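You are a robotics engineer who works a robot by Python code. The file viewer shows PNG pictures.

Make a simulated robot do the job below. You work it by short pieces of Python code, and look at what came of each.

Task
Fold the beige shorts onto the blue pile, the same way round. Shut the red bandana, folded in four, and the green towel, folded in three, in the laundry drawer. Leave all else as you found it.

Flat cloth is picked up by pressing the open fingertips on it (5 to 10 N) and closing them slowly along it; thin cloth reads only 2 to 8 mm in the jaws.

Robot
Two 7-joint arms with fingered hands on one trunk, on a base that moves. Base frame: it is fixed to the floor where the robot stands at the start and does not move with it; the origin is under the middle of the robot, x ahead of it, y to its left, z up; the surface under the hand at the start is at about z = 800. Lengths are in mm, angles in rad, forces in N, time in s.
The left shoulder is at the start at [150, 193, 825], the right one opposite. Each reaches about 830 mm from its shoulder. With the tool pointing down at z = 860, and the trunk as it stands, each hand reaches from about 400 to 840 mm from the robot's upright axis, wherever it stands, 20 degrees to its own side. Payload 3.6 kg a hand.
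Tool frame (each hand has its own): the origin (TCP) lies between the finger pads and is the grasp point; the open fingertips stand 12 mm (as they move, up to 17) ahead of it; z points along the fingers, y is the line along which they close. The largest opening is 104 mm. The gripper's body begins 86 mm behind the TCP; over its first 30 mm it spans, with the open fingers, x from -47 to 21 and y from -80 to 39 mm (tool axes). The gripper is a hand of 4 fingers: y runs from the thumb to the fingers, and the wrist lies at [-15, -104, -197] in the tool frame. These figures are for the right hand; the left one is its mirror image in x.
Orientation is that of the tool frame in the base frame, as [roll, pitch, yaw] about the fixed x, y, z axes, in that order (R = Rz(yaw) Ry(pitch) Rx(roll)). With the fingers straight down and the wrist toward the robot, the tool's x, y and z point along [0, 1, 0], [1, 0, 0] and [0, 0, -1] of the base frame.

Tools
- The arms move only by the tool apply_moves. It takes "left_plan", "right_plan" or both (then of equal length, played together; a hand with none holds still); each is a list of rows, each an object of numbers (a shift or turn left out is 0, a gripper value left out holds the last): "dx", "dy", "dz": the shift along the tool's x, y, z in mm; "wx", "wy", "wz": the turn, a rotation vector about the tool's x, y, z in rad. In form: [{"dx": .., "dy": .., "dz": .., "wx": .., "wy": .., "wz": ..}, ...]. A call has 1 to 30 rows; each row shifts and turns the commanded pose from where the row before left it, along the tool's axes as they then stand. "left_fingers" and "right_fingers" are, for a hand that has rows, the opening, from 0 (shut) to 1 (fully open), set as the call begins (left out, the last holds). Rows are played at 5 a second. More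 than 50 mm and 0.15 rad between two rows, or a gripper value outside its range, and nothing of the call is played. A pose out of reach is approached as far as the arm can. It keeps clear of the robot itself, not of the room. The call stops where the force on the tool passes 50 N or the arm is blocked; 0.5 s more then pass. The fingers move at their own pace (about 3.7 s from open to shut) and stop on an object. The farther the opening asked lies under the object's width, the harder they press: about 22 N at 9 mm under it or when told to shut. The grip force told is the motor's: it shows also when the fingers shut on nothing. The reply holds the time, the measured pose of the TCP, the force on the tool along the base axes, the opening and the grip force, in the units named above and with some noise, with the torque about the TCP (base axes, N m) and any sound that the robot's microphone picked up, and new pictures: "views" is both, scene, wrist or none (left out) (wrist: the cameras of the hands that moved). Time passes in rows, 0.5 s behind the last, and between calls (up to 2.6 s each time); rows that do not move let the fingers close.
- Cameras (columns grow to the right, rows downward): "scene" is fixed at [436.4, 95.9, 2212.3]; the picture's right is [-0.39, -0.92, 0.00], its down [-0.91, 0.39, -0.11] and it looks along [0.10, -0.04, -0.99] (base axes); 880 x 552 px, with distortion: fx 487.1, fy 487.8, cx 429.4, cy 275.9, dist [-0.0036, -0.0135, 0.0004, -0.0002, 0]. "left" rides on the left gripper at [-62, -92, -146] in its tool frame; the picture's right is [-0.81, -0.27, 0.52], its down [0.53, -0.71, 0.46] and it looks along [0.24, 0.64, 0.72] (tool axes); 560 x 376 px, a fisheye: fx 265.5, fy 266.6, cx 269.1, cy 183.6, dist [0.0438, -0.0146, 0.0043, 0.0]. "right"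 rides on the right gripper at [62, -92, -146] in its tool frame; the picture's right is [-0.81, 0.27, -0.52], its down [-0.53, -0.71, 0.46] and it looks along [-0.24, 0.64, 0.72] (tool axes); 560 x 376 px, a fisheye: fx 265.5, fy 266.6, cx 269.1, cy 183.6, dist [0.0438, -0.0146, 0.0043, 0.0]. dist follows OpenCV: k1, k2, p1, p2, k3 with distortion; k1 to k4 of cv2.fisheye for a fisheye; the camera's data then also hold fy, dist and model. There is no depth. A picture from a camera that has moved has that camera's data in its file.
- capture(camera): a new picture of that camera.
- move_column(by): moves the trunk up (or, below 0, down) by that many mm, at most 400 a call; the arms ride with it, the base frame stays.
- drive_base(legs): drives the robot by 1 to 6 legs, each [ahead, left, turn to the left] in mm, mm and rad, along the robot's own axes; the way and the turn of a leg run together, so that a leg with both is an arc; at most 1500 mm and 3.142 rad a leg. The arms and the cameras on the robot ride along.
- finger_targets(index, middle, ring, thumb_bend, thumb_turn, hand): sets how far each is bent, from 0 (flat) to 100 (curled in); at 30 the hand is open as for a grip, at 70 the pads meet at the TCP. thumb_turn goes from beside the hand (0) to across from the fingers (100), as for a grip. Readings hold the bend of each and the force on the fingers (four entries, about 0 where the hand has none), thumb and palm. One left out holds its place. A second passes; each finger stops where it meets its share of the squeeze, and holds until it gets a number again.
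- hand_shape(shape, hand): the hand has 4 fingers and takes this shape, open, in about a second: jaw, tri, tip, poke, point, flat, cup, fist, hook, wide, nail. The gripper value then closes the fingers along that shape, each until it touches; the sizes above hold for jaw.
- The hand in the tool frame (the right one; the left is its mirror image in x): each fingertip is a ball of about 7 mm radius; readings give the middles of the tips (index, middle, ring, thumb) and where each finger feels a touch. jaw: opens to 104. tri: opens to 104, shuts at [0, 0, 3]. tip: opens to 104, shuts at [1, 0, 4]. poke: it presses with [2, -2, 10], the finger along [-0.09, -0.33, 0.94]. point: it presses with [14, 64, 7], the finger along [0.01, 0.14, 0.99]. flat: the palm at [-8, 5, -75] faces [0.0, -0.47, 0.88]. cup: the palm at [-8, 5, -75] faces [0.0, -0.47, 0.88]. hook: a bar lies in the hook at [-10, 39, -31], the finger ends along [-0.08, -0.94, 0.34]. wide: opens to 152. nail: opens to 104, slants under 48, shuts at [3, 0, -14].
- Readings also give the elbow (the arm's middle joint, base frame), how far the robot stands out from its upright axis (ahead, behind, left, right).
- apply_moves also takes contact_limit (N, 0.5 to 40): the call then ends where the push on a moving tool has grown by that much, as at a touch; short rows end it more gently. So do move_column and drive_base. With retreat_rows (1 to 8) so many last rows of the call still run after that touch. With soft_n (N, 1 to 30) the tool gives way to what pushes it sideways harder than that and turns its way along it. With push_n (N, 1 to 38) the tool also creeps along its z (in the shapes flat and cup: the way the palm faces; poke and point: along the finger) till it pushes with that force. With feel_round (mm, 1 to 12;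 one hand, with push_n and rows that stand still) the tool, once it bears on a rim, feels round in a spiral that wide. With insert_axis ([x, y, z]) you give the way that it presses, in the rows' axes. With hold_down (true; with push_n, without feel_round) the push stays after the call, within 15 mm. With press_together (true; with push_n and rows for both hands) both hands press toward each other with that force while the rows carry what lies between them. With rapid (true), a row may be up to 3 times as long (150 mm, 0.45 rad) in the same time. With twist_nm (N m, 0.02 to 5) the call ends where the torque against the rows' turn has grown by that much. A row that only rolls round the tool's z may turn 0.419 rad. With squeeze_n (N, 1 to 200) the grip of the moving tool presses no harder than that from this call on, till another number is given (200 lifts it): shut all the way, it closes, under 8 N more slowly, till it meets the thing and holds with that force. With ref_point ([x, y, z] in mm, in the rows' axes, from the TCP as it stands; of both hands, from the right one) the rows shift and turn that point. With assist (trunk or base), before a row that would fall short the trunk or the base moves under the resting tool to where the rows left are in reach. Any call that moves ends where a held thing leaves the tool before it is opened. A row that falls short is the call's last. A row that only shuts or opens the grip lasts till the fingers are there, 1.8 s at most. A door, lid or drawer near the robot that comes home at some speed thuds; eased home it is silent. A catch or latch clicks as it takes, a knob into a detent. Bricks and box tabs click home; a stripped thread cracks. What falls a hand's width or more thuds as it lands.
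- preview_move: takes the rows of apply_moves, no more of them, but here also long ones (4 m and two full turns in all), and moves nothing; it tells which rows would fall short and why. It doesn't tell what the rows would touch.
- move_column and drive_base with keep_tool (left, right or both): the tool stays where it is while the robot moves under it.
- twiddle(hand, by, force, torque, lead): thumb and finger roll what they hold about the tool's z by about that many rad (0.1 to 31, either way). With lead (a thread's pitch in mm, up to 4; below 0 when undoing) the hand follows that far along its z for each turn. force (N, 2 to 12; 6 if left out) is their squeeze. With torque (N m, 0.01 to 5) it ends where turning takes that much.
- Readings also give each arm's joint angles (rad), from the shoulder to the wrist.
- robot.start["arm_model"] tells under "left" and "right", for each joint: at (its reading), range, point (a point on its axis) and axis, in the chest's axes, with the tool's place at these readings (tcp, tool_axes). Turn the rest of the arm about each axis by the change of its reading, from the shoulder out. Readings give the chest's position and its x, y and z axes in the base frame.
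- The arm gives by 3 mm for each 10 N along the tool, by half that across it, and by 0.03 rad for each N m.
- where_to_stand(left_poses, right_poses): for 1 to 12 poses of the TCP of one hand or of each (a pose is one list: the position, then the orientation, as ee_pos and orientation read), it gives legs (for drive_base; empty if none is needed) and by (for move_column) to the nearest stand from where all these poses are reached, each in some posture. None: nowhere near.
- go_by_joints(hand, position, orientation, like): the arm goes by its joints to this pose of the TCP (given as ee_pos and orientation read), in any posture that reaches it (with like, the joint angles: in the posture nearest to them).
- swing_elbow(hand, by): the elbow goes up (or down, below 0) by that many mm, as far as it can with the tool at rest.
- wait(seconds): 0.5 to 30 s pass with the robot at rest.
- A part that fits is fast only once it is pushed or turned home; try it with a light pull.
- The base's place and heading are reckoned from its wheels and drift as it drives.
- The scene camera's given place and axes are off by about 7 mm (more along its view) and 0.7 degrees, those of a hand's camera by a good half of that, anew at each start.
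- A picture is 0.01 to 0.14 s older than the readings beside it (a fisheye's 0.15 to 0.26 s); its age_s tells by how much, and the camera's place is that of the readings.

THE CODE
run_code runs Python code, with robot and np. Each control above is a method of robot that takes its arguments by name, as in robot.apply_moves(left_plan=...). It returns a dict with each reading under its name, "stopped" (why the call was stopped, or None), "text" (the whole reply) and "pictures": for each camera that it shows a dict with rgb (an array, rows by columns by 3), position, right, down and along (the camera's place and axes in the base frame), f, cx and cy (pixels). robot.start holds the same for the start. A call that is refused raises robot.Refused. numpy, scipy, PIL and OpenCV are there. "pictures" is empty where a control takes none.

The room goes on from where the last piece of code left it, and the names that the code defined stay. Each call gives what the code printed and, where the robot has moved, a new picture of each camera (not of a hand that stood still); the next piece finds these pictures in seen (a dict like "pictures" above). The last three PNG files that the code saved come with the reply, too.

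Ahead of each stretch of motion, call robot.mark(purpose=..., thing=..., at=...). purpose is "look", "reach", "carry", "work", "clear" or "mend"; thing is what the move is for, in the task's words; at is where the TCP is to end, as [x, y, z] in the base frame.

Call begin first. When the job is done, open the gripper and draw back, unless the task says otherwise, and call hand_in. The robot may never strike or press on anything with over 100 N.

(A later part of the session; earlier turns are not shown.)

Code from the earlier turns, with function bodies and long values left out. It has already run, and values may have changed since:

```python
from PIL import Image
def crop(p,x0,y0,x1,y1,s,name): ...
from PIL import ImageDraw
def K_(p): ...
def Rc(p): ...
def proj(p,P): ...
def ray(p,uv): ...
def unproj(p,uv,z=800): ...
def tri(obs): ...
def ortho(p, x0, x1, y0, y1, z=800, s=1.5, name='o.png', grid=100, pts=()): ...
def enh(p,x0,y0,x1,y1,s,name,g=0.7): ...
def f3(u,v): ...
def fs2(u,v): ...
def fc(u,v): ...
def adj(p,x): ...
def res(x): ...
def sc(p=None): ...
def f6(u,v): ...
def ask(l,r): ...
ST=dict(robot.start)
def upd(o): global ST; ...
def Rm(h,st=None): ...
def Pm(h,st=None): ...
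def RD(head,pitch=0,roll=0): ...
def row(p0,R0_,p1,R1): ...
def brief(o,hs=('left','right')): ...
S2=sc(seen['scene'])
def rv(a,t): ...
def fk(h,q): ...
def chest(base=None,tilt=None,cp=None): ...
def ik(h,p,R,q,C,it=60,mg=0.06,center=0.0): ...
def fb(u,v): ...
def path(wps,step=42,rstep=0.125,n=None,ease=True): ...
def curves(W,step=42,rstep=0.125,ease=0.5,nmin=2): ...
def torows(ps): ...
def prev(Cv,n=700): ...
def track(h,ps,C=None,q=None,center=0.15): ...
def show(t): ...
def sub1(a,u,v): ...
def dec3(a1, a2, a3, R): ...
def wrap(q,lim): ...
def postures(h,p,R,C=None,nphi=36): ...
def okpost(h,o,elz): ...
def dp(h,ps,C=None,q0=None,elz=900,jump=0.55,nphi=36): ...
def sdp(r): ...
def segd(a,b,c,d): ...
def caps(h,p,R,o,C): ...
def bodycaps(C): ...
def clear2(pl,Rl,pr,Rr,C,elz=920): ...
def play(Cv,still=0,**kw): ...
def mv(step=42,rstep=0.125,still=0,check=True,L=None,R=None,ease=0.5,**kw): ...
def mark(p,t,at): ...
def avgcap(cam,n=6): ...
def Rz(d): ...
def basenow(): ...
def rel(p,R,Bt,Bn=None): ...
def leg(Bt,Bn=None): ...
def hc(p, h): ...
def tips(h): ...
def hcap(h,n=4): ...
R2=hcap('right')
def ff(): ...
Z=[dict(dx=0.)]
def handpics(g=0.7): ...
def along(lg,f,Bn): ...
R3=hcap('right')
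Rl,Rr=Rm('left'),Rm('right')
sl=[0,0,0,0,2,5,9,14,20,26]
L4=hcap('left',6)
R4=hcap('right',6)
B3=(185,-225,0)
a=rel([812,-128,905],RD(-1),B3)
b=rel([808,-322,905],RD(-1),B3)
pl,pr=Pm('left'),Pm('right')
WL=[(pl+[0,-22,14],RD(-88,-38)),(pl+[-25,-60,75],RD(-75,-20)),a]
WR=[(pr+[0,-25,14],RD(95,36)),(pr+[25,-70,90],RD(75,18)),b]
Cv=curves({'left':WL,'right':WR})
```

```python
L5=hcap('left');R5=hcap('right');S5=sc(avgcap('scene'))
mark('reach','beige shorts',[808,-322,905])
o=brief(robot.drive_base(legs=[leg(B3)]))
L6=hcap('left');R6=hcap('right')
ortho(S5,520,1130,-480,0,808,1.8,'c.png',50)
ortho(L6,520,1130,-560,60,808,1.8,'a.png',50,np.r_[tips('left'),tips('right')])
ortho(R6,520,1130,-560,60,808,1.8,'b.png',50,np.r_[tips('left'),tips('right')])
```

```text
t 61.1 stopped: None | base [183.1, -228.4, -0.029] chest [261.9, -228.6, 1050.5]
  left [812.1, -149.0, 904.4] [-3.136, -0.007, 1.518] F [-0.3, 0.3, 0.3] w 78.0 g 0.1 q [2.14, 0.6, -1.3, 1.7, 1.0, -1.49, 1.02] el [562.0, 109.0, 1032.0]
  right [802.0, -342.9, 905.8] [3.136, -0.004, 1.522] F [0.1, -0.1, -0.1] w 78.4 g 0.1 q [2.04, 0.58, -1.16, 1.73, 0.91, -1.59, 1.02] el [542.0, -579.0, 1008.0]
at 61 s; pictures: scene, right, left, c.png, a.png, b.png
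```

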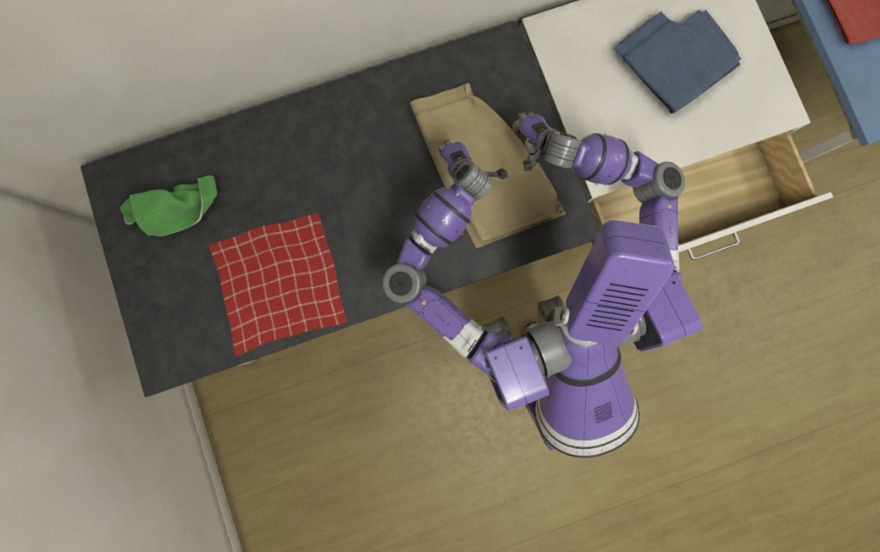

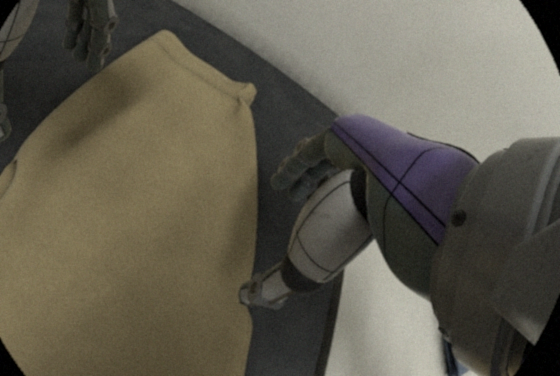

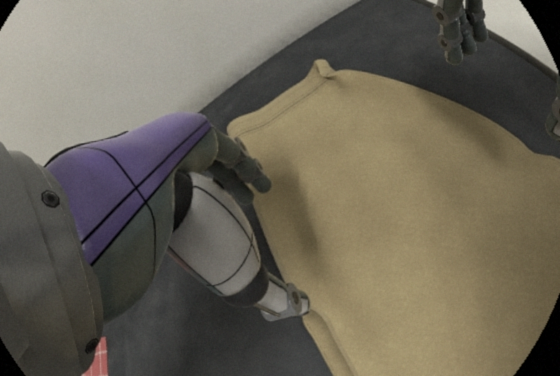

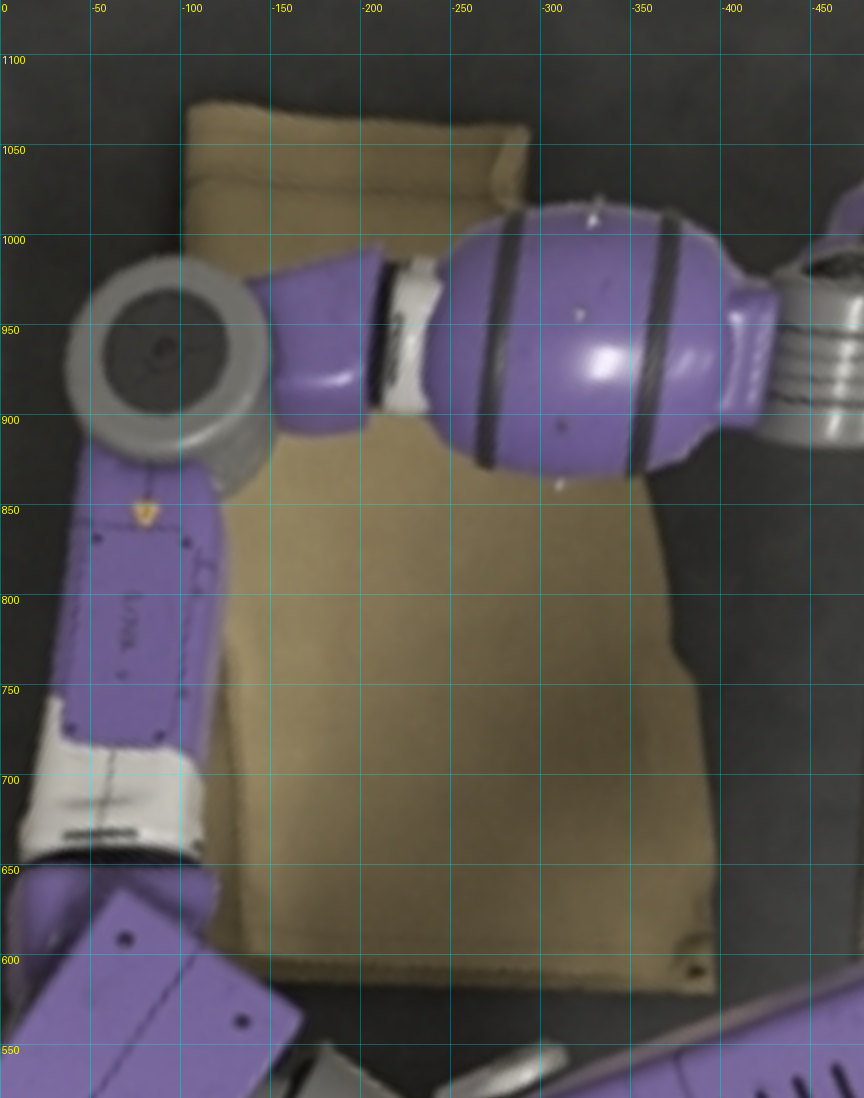

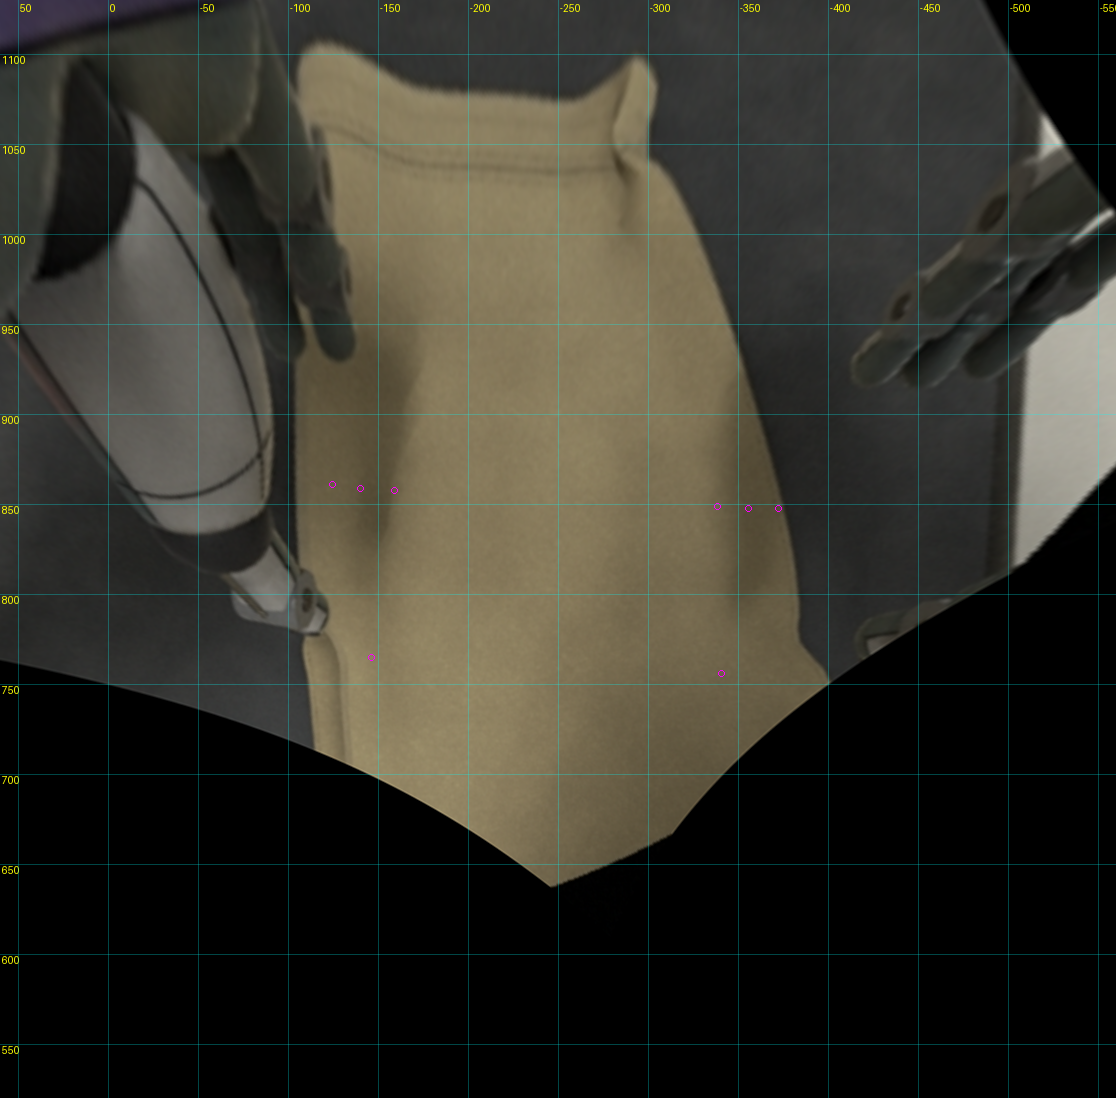

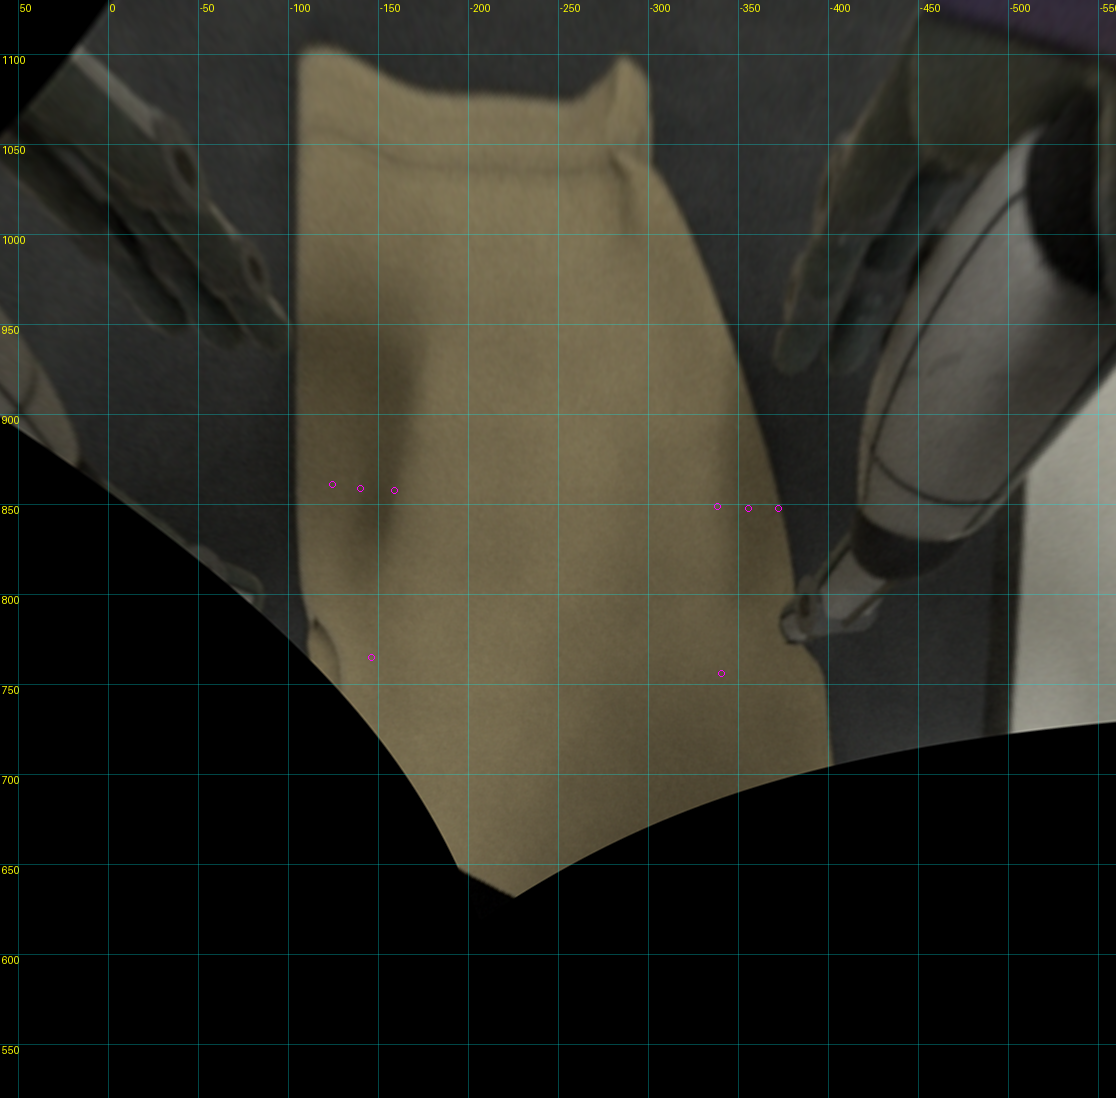

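```python
gl=np.array([818,-147,824.]);gr=np.array([812,-338,824.]);Rl=Rr=RD(-1.5)
mark('reach','beige shorts',gr)
o=mv(L=[(gl+[0,0,30],Rl),(gl,Rl)],R=[(gr+[0,0,30],Rr),(gr,Rr)],step=25)
o=brief(robot.apply_moves(left_plan=Z*6,right_plan=Z*6,push_n=9));ff()
mark('work','beige shorts',gr)
o=brief(robot.apply_moves(left_plan=Z*16,right_plan=Z*16,push_n=9,left_fingers=0,right_fingers=0));ff()
_=handpics()
ortho(sc(),520,1130,-520,0,808,1.6,'c.png',50)
```

```text
5 rows: every row is in reach
t 62.7 stopped: None | base [182.8, -228.7, -0.029] chest [261.4, -228.7, 1051.3]
  left [817.4, -147.3, 823.7] [-3.138, 0.003, 1.545] F [0.1, 0.4, 0.3] w 78.0 g 0.0 q [2.0, 0.61, -1.36, 1.7, 0.86, -1.37, 1.09] el [556.0, 112.0, 993.0]
  right [811.7, -337.9, 824.5] [3.14, 0.0, 1.543] F [0.2, -0.1, -0.2] w 78.4 g 0.1 q [1.9, 0.58, -1.23, 1.7, 0.79, -1.44, 1.03] el [535.0, -577.0, 969.0]
  # left joints allow a turn about the tool's z of: [2.094, -1.92]
  # right joints allow a turn about the tool's z of: [1.92, -1.92]
t 64.4 stopped: None | base [182.8, -228.7, -0.029] chest [260.3, -228.7, 1051.4]
  left [817.4, -147.2, 814.4] [3.136, 0.003, 1.548] F [-0.8, 0.5, 8.4] w 77.7 g 0.0 q [1.98, 0.61, -1.37, 1.7, 0.84, -1.35, 1.1] el [555.0, 112.0, 987.0]
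  right [812.0, -337.5, 814.9] [3.129, 0.0, 1.541] F [0.0, -0.5, 9.7] w 75.9 g 0.0 q [1.88, 0.58, -1.23, 1.7, 0.76, -1.42, 1.04] el [533.0, -577.0, 963.0]
  # left joints allow a turn about the tool's z of: [2.094, -1.92]
  # right joints allow a turn about the tool's z of: [1.92, -1.92]
   left ff [0.1, 0.0, 0.0, 0.0, 0.0, 0.0] tips [[863.0, -156.0, 811.0], [864.0, -137.0, 812.0], [865.0, -122.0, 815.0], [770.0, -146.0, 811.0]]
   right ff [0.0, 0.0, 0.1, 0.0, 0.1, 0.0] tips [[858.0, -333.0, 812.0], [858.0, -350.0, 811.0], [858.0, -366.0, 815.0], [766.0, -337.0, 811.0]]
t 71.8 stopped: None | base [182.8, -228.7, -0.029] chest [260.4, -228.9, 1051.3]
  left [817.5, -148.6, 815.3] [3.14, 0.007, 1.543] F [-0.3, -0.9, 8.5] w 0.0 g 21.6 q [1.98, 0.61, -1.36, 1.69, 0.84, -1.35, 1.09] el [555.0, 111.0, 987.0]
  right [811.9, -337.2, 818.2] [3.135, -0.003, 1.541] F [0.9, -0.3, 9.2] w 0.0 g 22.0 q [1.88, 0.57, -1.22, 1.69, 0.77, -1.43, 1.03] el [534.0, -576.0, 964.0]
  # left joints allow a turn about the tool's z of: [2.094, -1.92]
  # right joints allow a turn about the tool's z of: [1.92, -1.92]
   left ff [0.1, 0.0, 0.0, 0.0, 0.0, 0.0] tips [[820.0, -155.0, 812.0], [821.0, -140.0, 811.0], [818.0, -121.0, 815.0], [803.0, -151.0, 813.0]]
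   right ff [0.1, 0.0, 0.0, 0.0, 0.1, 0.0] tips [[814.0, -326.0, 814.0], [815.0, -345.0, 811.0], [811.0, -365.0, 818.0], [800.0, -333.0, 815.0]]
at 72 s; pictures: scene, right, left, a.png, b.png, c.png
```

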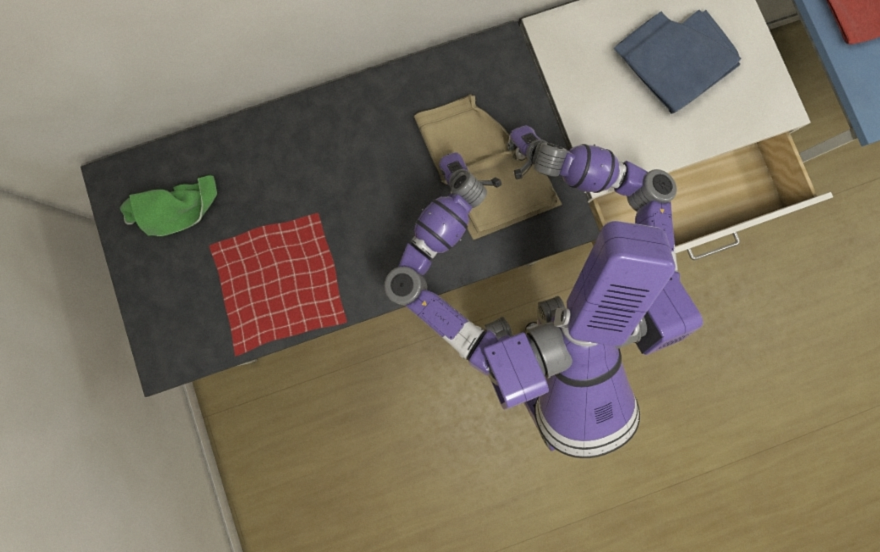

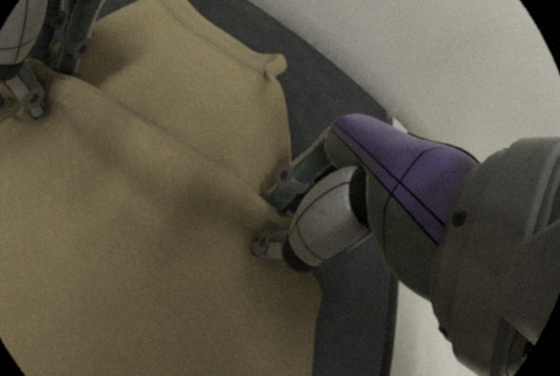

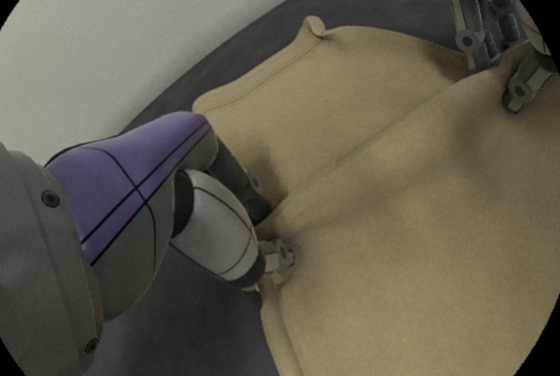

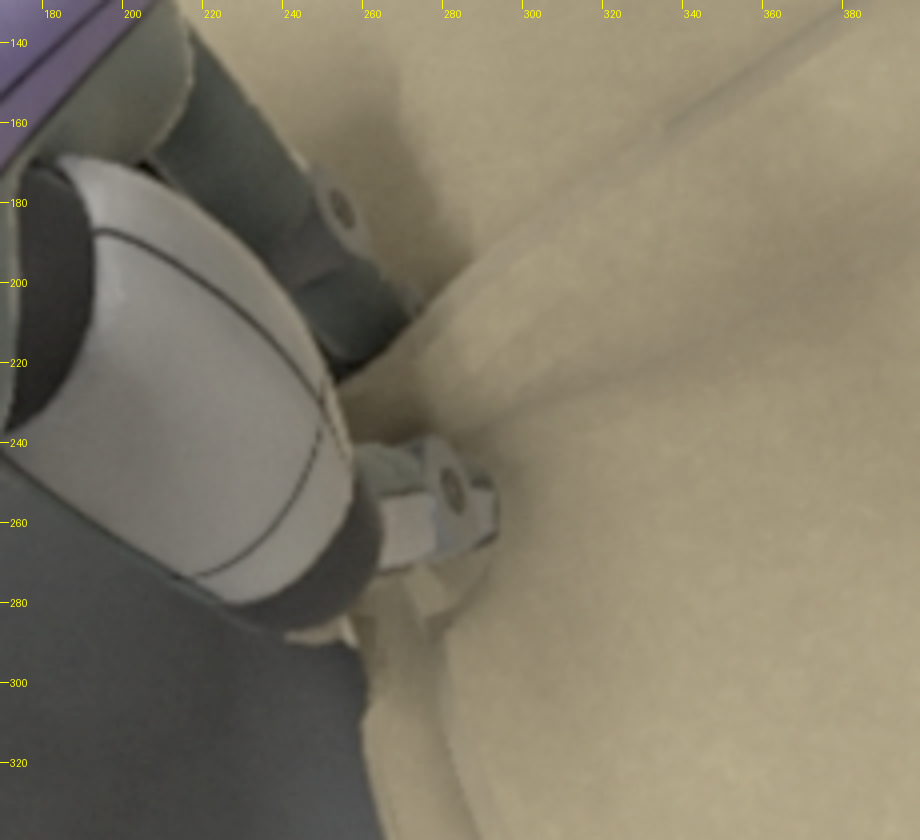

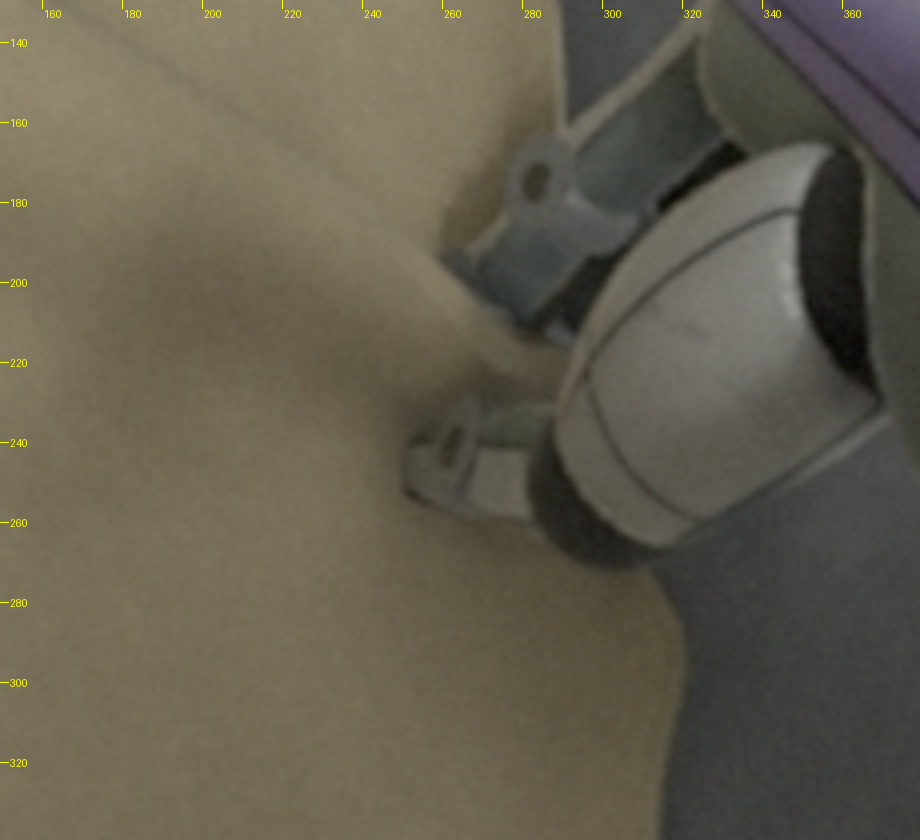

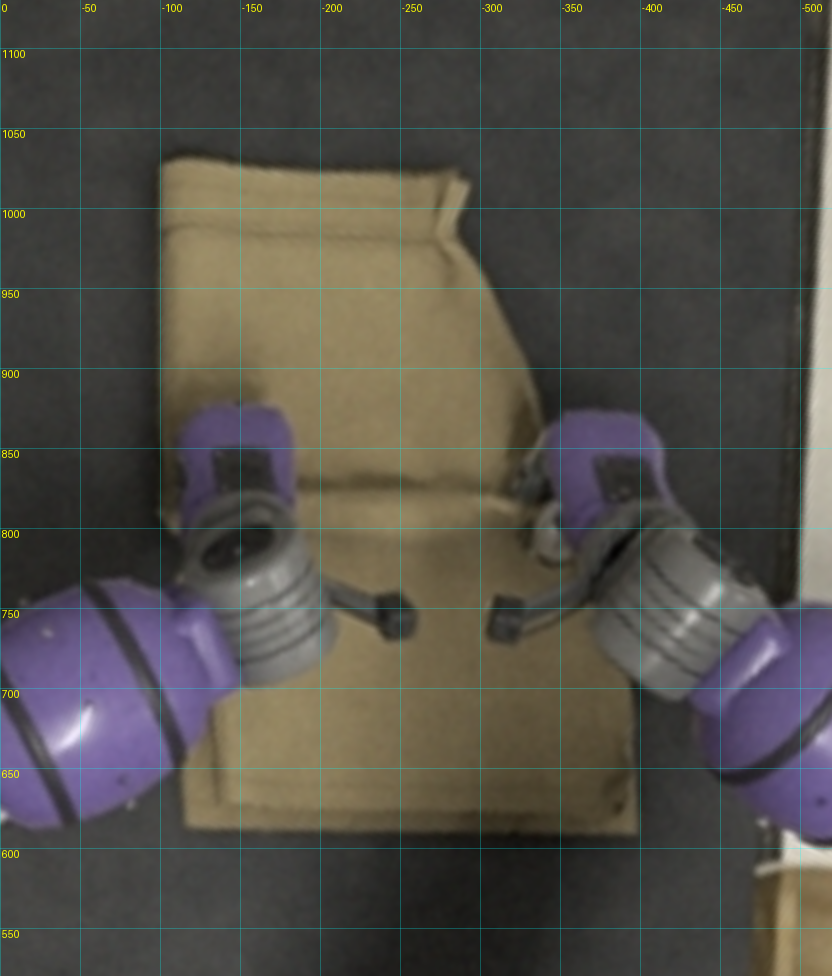

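```python
gl,gr=Pm('left'),Pm('right');Rl=Rr=RD(-1.5)
mark('carry','beige shorts',gr+[0,0,270])
ds=np.cumsum([0,6,10,16,22,26,26,26,26,20,12])
Cv={'left':[(gl+[0,0,s+3*min(1,s/50)],Rl if i else Rm('left')) for i,s in enumerate(ds)],'right':[(gr+[0,0,s],Rr if i else Rm('right')) for i,s in enumerate(ds)]}
prev(Cv);o=play(Cv)
```

```text
10 rows: every row is in reach
t 74.4 stopped: None | base [182.8, -228.7, -0.029] chest [262.1, -228.7, 1049.9]
  left [818.0, -148.3, 1002.1] [-3.14, -0.005, 1.543] F [-0.1, -0.4, -1.3] w 0.0 g 21.9 q [2.3, 0.52, -1.19, 1.55, 1.1, -1.64, 0.92] el [569.0, 87.0, 1078.0]
  right [813.4, -337.1, 1002.0] [-3.136, 0.002, 1.55] F [0.0, 0.4, -0.8] w 0.0 g 22.0 q [2.22, 0.48, -1.06, 1.54, 1.02, -1.71, 0.87] el [557.0, -551.0, 1058.0]
  # left joints allow a turn about the tool's z of: [1.745, -1.571]
  # right joints allow a turn about the tool's z of: [1.571, -1.745]
at 74 s; pictures: scene, right, left
```

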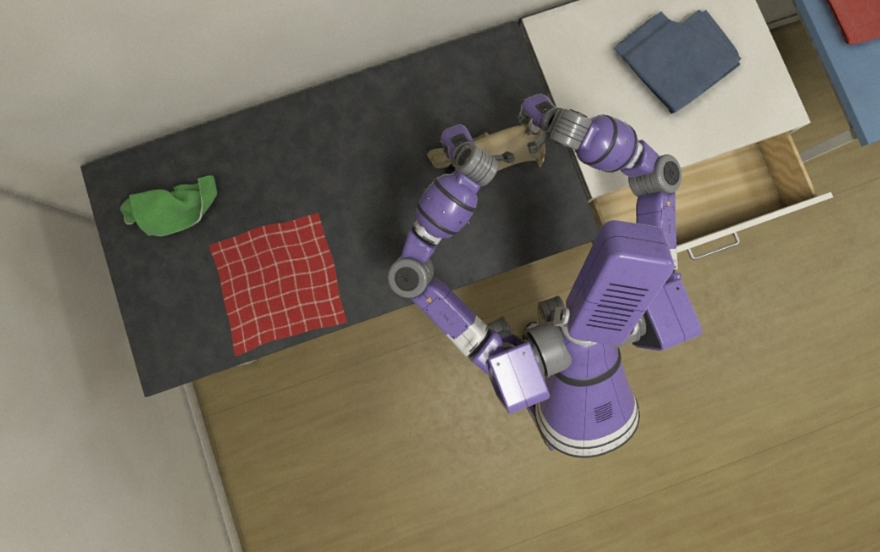

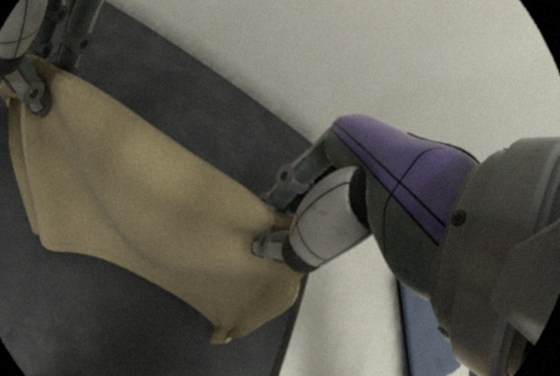

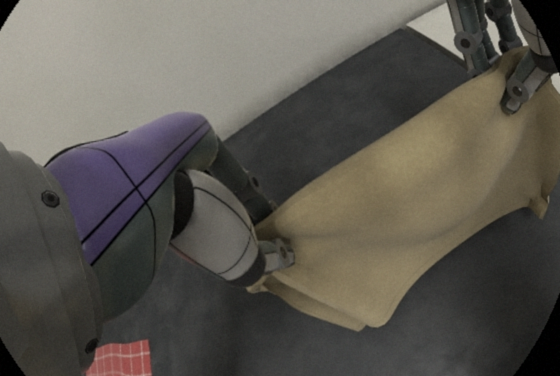

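```python
o=brief(robot.move_column(by=90))
print(ST['chest axes'],ST['stands out'])
def chestcfg():
    b=basenow();c,M=chest();cp=Rz(-b[2])@(c-[b[0],b[1],0]);return cp,np.degrees(np.arcsin(-M[2,0]))
CP,TL=chestcfg();print(CP,TL)
def ch(B): return chest(B,TL,CP)
uu=Rz(16.5)@[1,0,0];vv=Rz(16.5)@[0,1,0];F=np.array([731,-813,0.])+[3,-7,0]
def lay(u,z,pt):
    l=F+uu*u-vv*40+[0,0,z];return (l,RD(15.5,pt)),(l-Rz(15.5)@[0,189,0],RD(15.5,pt))
for B4 in((205,-960,5),(225,-960,3),(225,-950,0),(215,-1000,10)):
    a,b=lay(250,1075,42);c,d=lay(35,860,42)
    print(B4,clear2(*a,*b,ch(B4),850),clear2(*c,*d,ch(B4),850))
```

```text
t 77.7 stopped: None | base [182.8, -228.7, -0.029] chest [246.6, -228.3, 1134.6]
  left [818.5, -148.9, 1090.5] [-3.14, -0.012, 1.543] F [-0.3, 0.1, -1.3] w 0.0 g 22.1 q [1.97, 0.33, -0.76, 1.47, 0.74, -1.86, 0.69] el [573.0, 37.0, 1102.0]
  right [813.9, -337.9, 1091.4] [-3.133, 0.005, 1.55] F [0.1, 0.6, -1.0] w 0.0 g 22.0 q [1.94, 0.29, -0.69, 1.45, 0.68, -1.89, 0.64] el [559.0, -501.0, 1095.0]
[[0.8547, -0.0255, -0.5184], [0.0298, 0.9996, 0.0], [0.5182, -0.0154, 0.8551]] [680.0, 270.0, 350.0, 340.0]
[  63.76157561    2.24977249 1134.6       ] 31.224987730978604
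(205, -960, 5) [25, 157, 155, 25, 516, 546, 13, 16] [25, 157, 158, 25, 381, 381, 8, 8]
(225, -960, 3) [25, 159, 148, 25, 489, 533, 13, 15] [25, 150, 155, 25, 359, 370, 9, 8]
(225, -950, 0) [25, 161, 138, 25, 480, 542, 13, 15] [25, 148, 157, 25, 353, 378, 9, 8]
(215, -1000, 10) [25, 156, 162, 25, 520, 528, 13, 14] [25, 156, 153, 25, 377, 364, 8, 6]
at 78 s; pictures: scene, right, left
```

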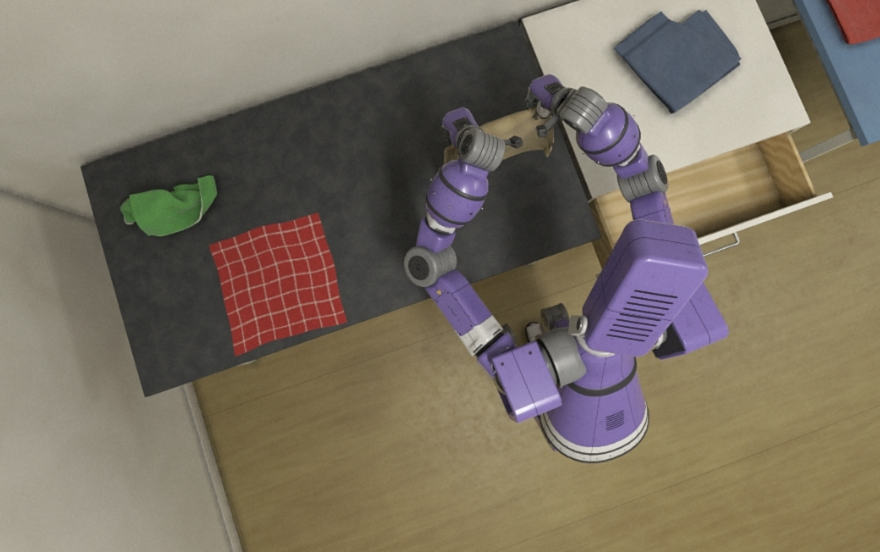

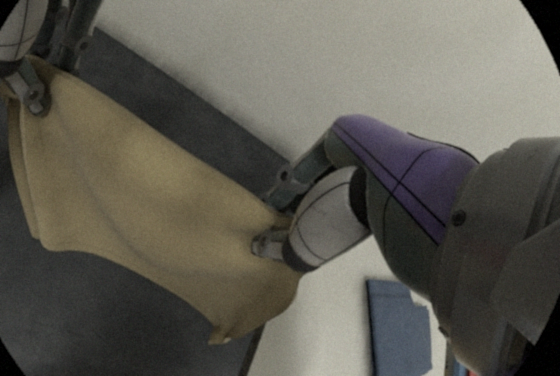

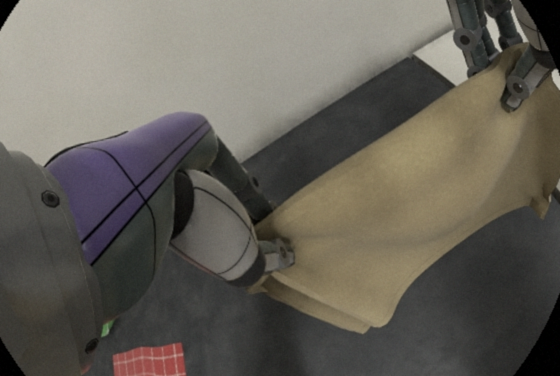

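```python
def onplane(p,uv,B,yy):
    M=Rz(-B[2]);o=M@(p['position']-[B[0],B[1],0]);d=ray(p,uv)@M.T;return (o+d*((yy-o[1])/d[:,1])[:,None]).round()
enh(R3,0,0,280,260,5,'a.png',0.7)
enh(R2,0,0,200,300,4,'b.png',0.7)
print('R2',onplane(R2,[(117,228),(104,160),(97,90)],(307.2,309.2,-43.8),107),onplane(R2,[(28,252),(15,160),(12,100)],(307.2,309.2,-43.8),-107))
print('R3',onplane(R3,[(76,218),(64,150),(63,103)],(314.4,70.4,-41.4),-107),onplane(R3,[(135,130),(128,95)],(314.4,70.4,-41.4),107))
print('S2',onplane(S2,[(459,402),(464,415),(473,432)],(0,0,0),107),onplane(S2,[(513,377)],(0,0,0),-107))
S7=sc(seen['scene']);print(onplane(S7,[(555,317)],basenow(),-107),onplane(S7,[(555,317)],basenow(),107))
print(unproj(S7,[(832,196),(604,274)],769).round(), unproj(S5,[(832,196)],769).round())
```

```text
R2 [[ 160.  107.  533.]
 [  33.  107.  574.]
 [-109.  107.  622.]] [[ 121. -107.  380.]
 [ -92. -107.  433.]
 [-223. -107.  501.]]
R3 [[-2.1000e+01 -1.0700e+02  3.9000e+01]
 [-4.8500e+02 -1.0700e+02 -1.4600e+02]
 [ 2.6829e+04 -1.0700e+02  2.9108e+04]] [[ -32.  107.  555.]
 [-146.  107.  578.]]
S2 [[   51.   107.  -109.]
 [   52.   107.   227.]
 [-1041.   107. -4209.]] [[ 148. -107.  449.]]
[[ 103. -107.  423.]] [[ 170.  107. 1294.]]
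[[  318. -1190.   769.]
 [  371.  -442.   769.]] [[  318. -1190.   769.]]
at 78 s; pictures: a.png, b.png
```

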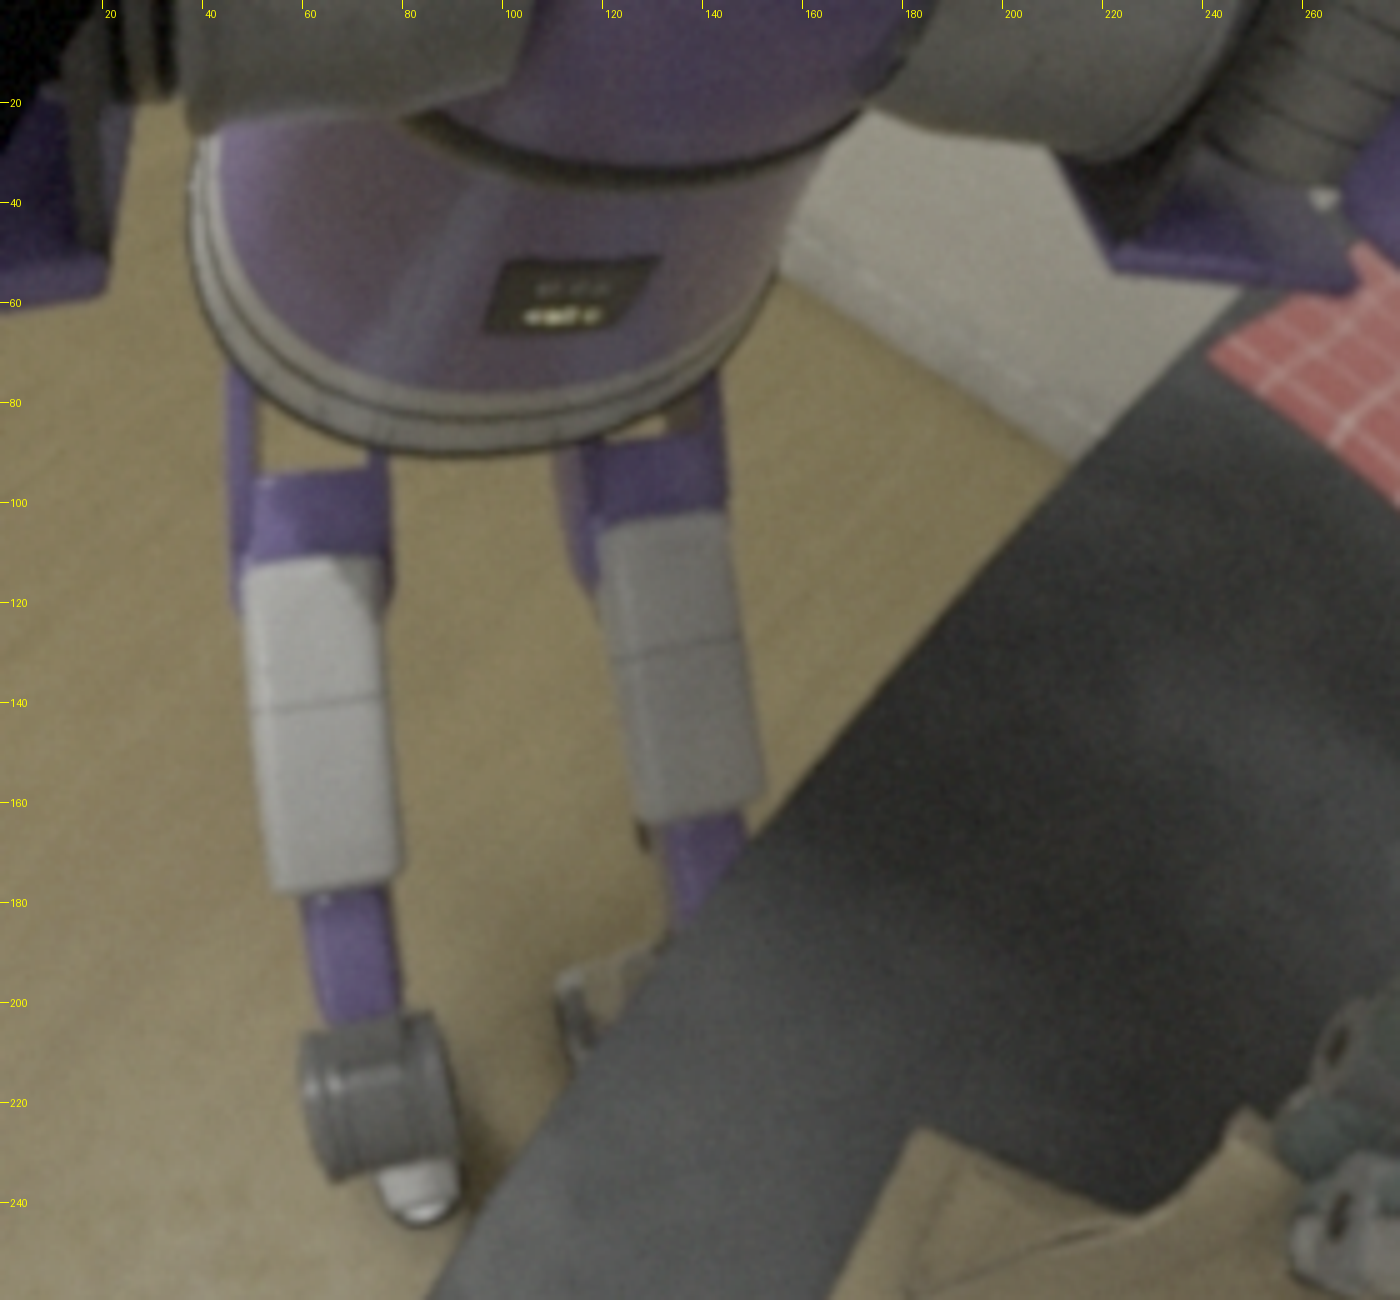

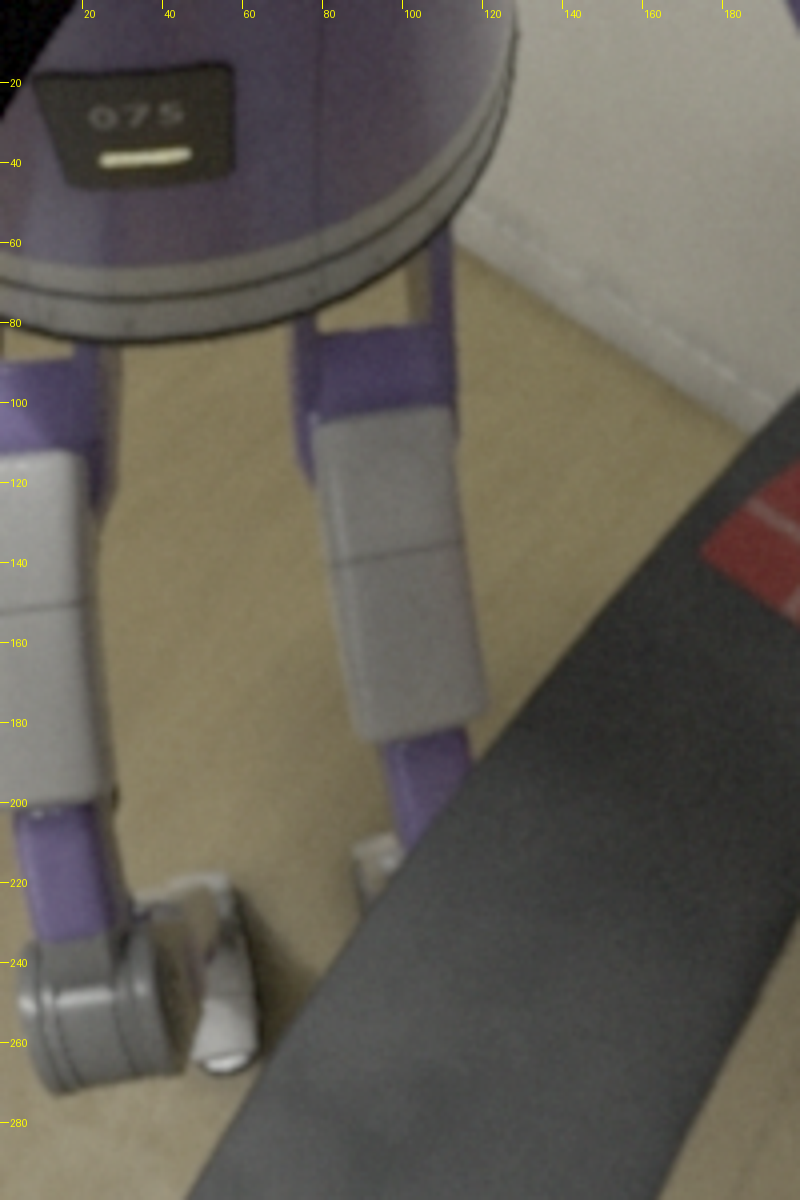

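```python
B4=(200,-970,5)
a,b=lay(235,1080,42)
ra=rel(*a,B4);rb=rel(*b,B4);print(ra[0],rb[0])
mark('carry','beige shorts',b[0])
o=mv(L=[ra],R=[rb],step=25,rstep=0.09)
o=brief(robot.drive_base(legs=[leg(B4)]))
```

```text
[ 968.97428288 -140.91643378 1080.        ] [ 998.01385035 -327.67216601 1080.        ]
10 rows: every row is in reach
t 80.5 stopped: None | base [182.8, -228.7, -0.029] chest [246.6, -228.4, 1134.0]
  left [968.4, -141.0, 1081.1] [2.41, 0.006, 1.727] F [0.3, -0.1, -1.7] w 0.0 g 22.3 q [1.82, 0.32, -0.95, 1.35, -0.0, -1.18, 1.01] el [567.0, 30.0, 1051.0]
  right [997.7, -326.7, 1081.3] [2.412, -0.003, 1.725] F [-0.2, -0.4, 0.0] w 0.0 g 21.8 q [1.78, 0.24, -0.71, 1.13, 0.33, -0.76, 0.48] el [553.0, -487.0, 1043.0]
  # left joints allow a turn about the tool's z of: [1.745, -1.222]
  # right joints allow a turn about the tool's z of: [1.396, -1.047]
t 87.5 stopped: None | base [202.0, -961.3, 0.072] chest [260.7, -955.0, 1134.0]
  left [968.9, -791.8, 1080.8] [2.41, 0.007, 1.834] F [0.0, -0.4, -1.4] w 0.0 g 22.2 q [1.82, 0.32, -0.94, 1.35, -0.0, -1.18, 1.01] el [552.0, -665.0, 1051.0]
  right [1017.8, -974.7, 1080.8] [2.412, -0.001, 1.829] F [-0.3, 0.0, -0.3] w 0.0 g 21.9 q [1.78, 0.25, -0.71, 1.13, 0.33, -0.76, 0.49] el [593.0, -1181.0, 1042.0]
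at 88 s; pictures: scene, right, left
```

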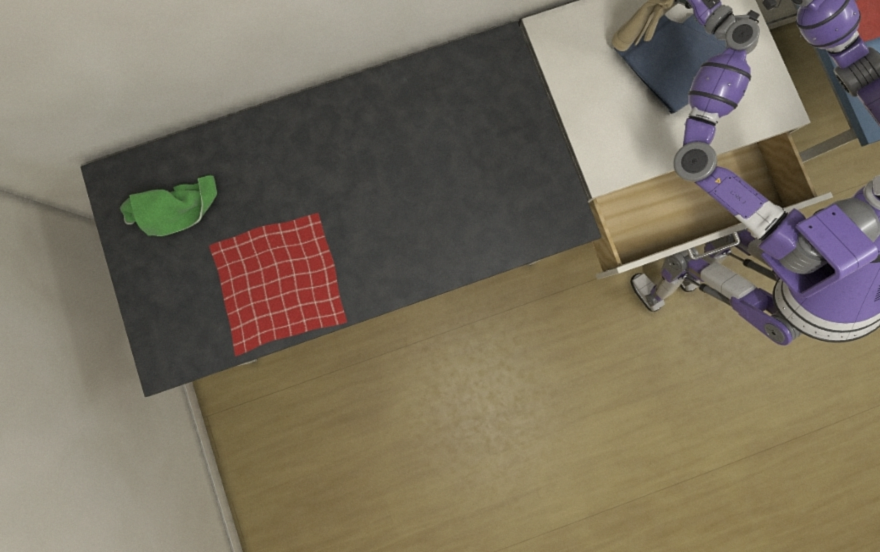

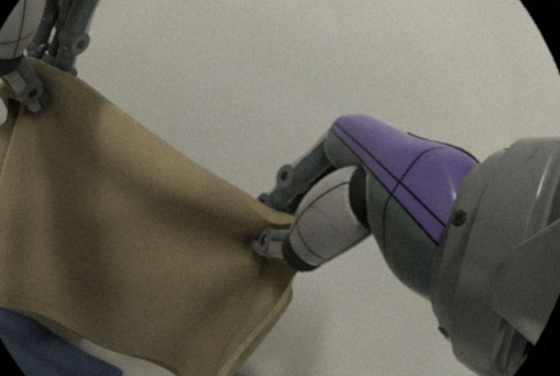

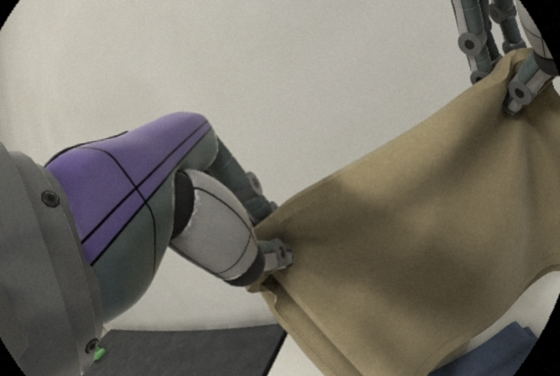

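```python
L8=hcap('left',6);R8=hcap('right',6);S8=sc(avgcap('scene',6))
ortho(L8,850,1250,-1200,-450,828,1.8,'a.png',50,[F+uu*263,F+uu*263-vv*193,F+uu*196-vv*300])
ortho(R8,850,1250,-1200,-450,828,1.8,'b.png',50,[F+uu*263,F+uu*263-vv*193,F+uu*196-vv*300])
I=Image.fromarray(S8['rgb'][0:130,580:800]).resize((220*7,130*7),Image.BICUBIC);D_=ImageDraw.Draw(I)
for q in list(tips('left'))+[Pm('left')-[0,0,k] for k in(50,100,150,200,250)]:
    u,v=proj(S8,q)[0];u=(u-580+.5)*7;v=(v+.5)*7;D_.ellipse([u-4,v-4,u+4,v+4],outline=(255,0,0))
I.save('c.png')
```

```text
at 89 s; pictures: a.png, b.png, c.png
```

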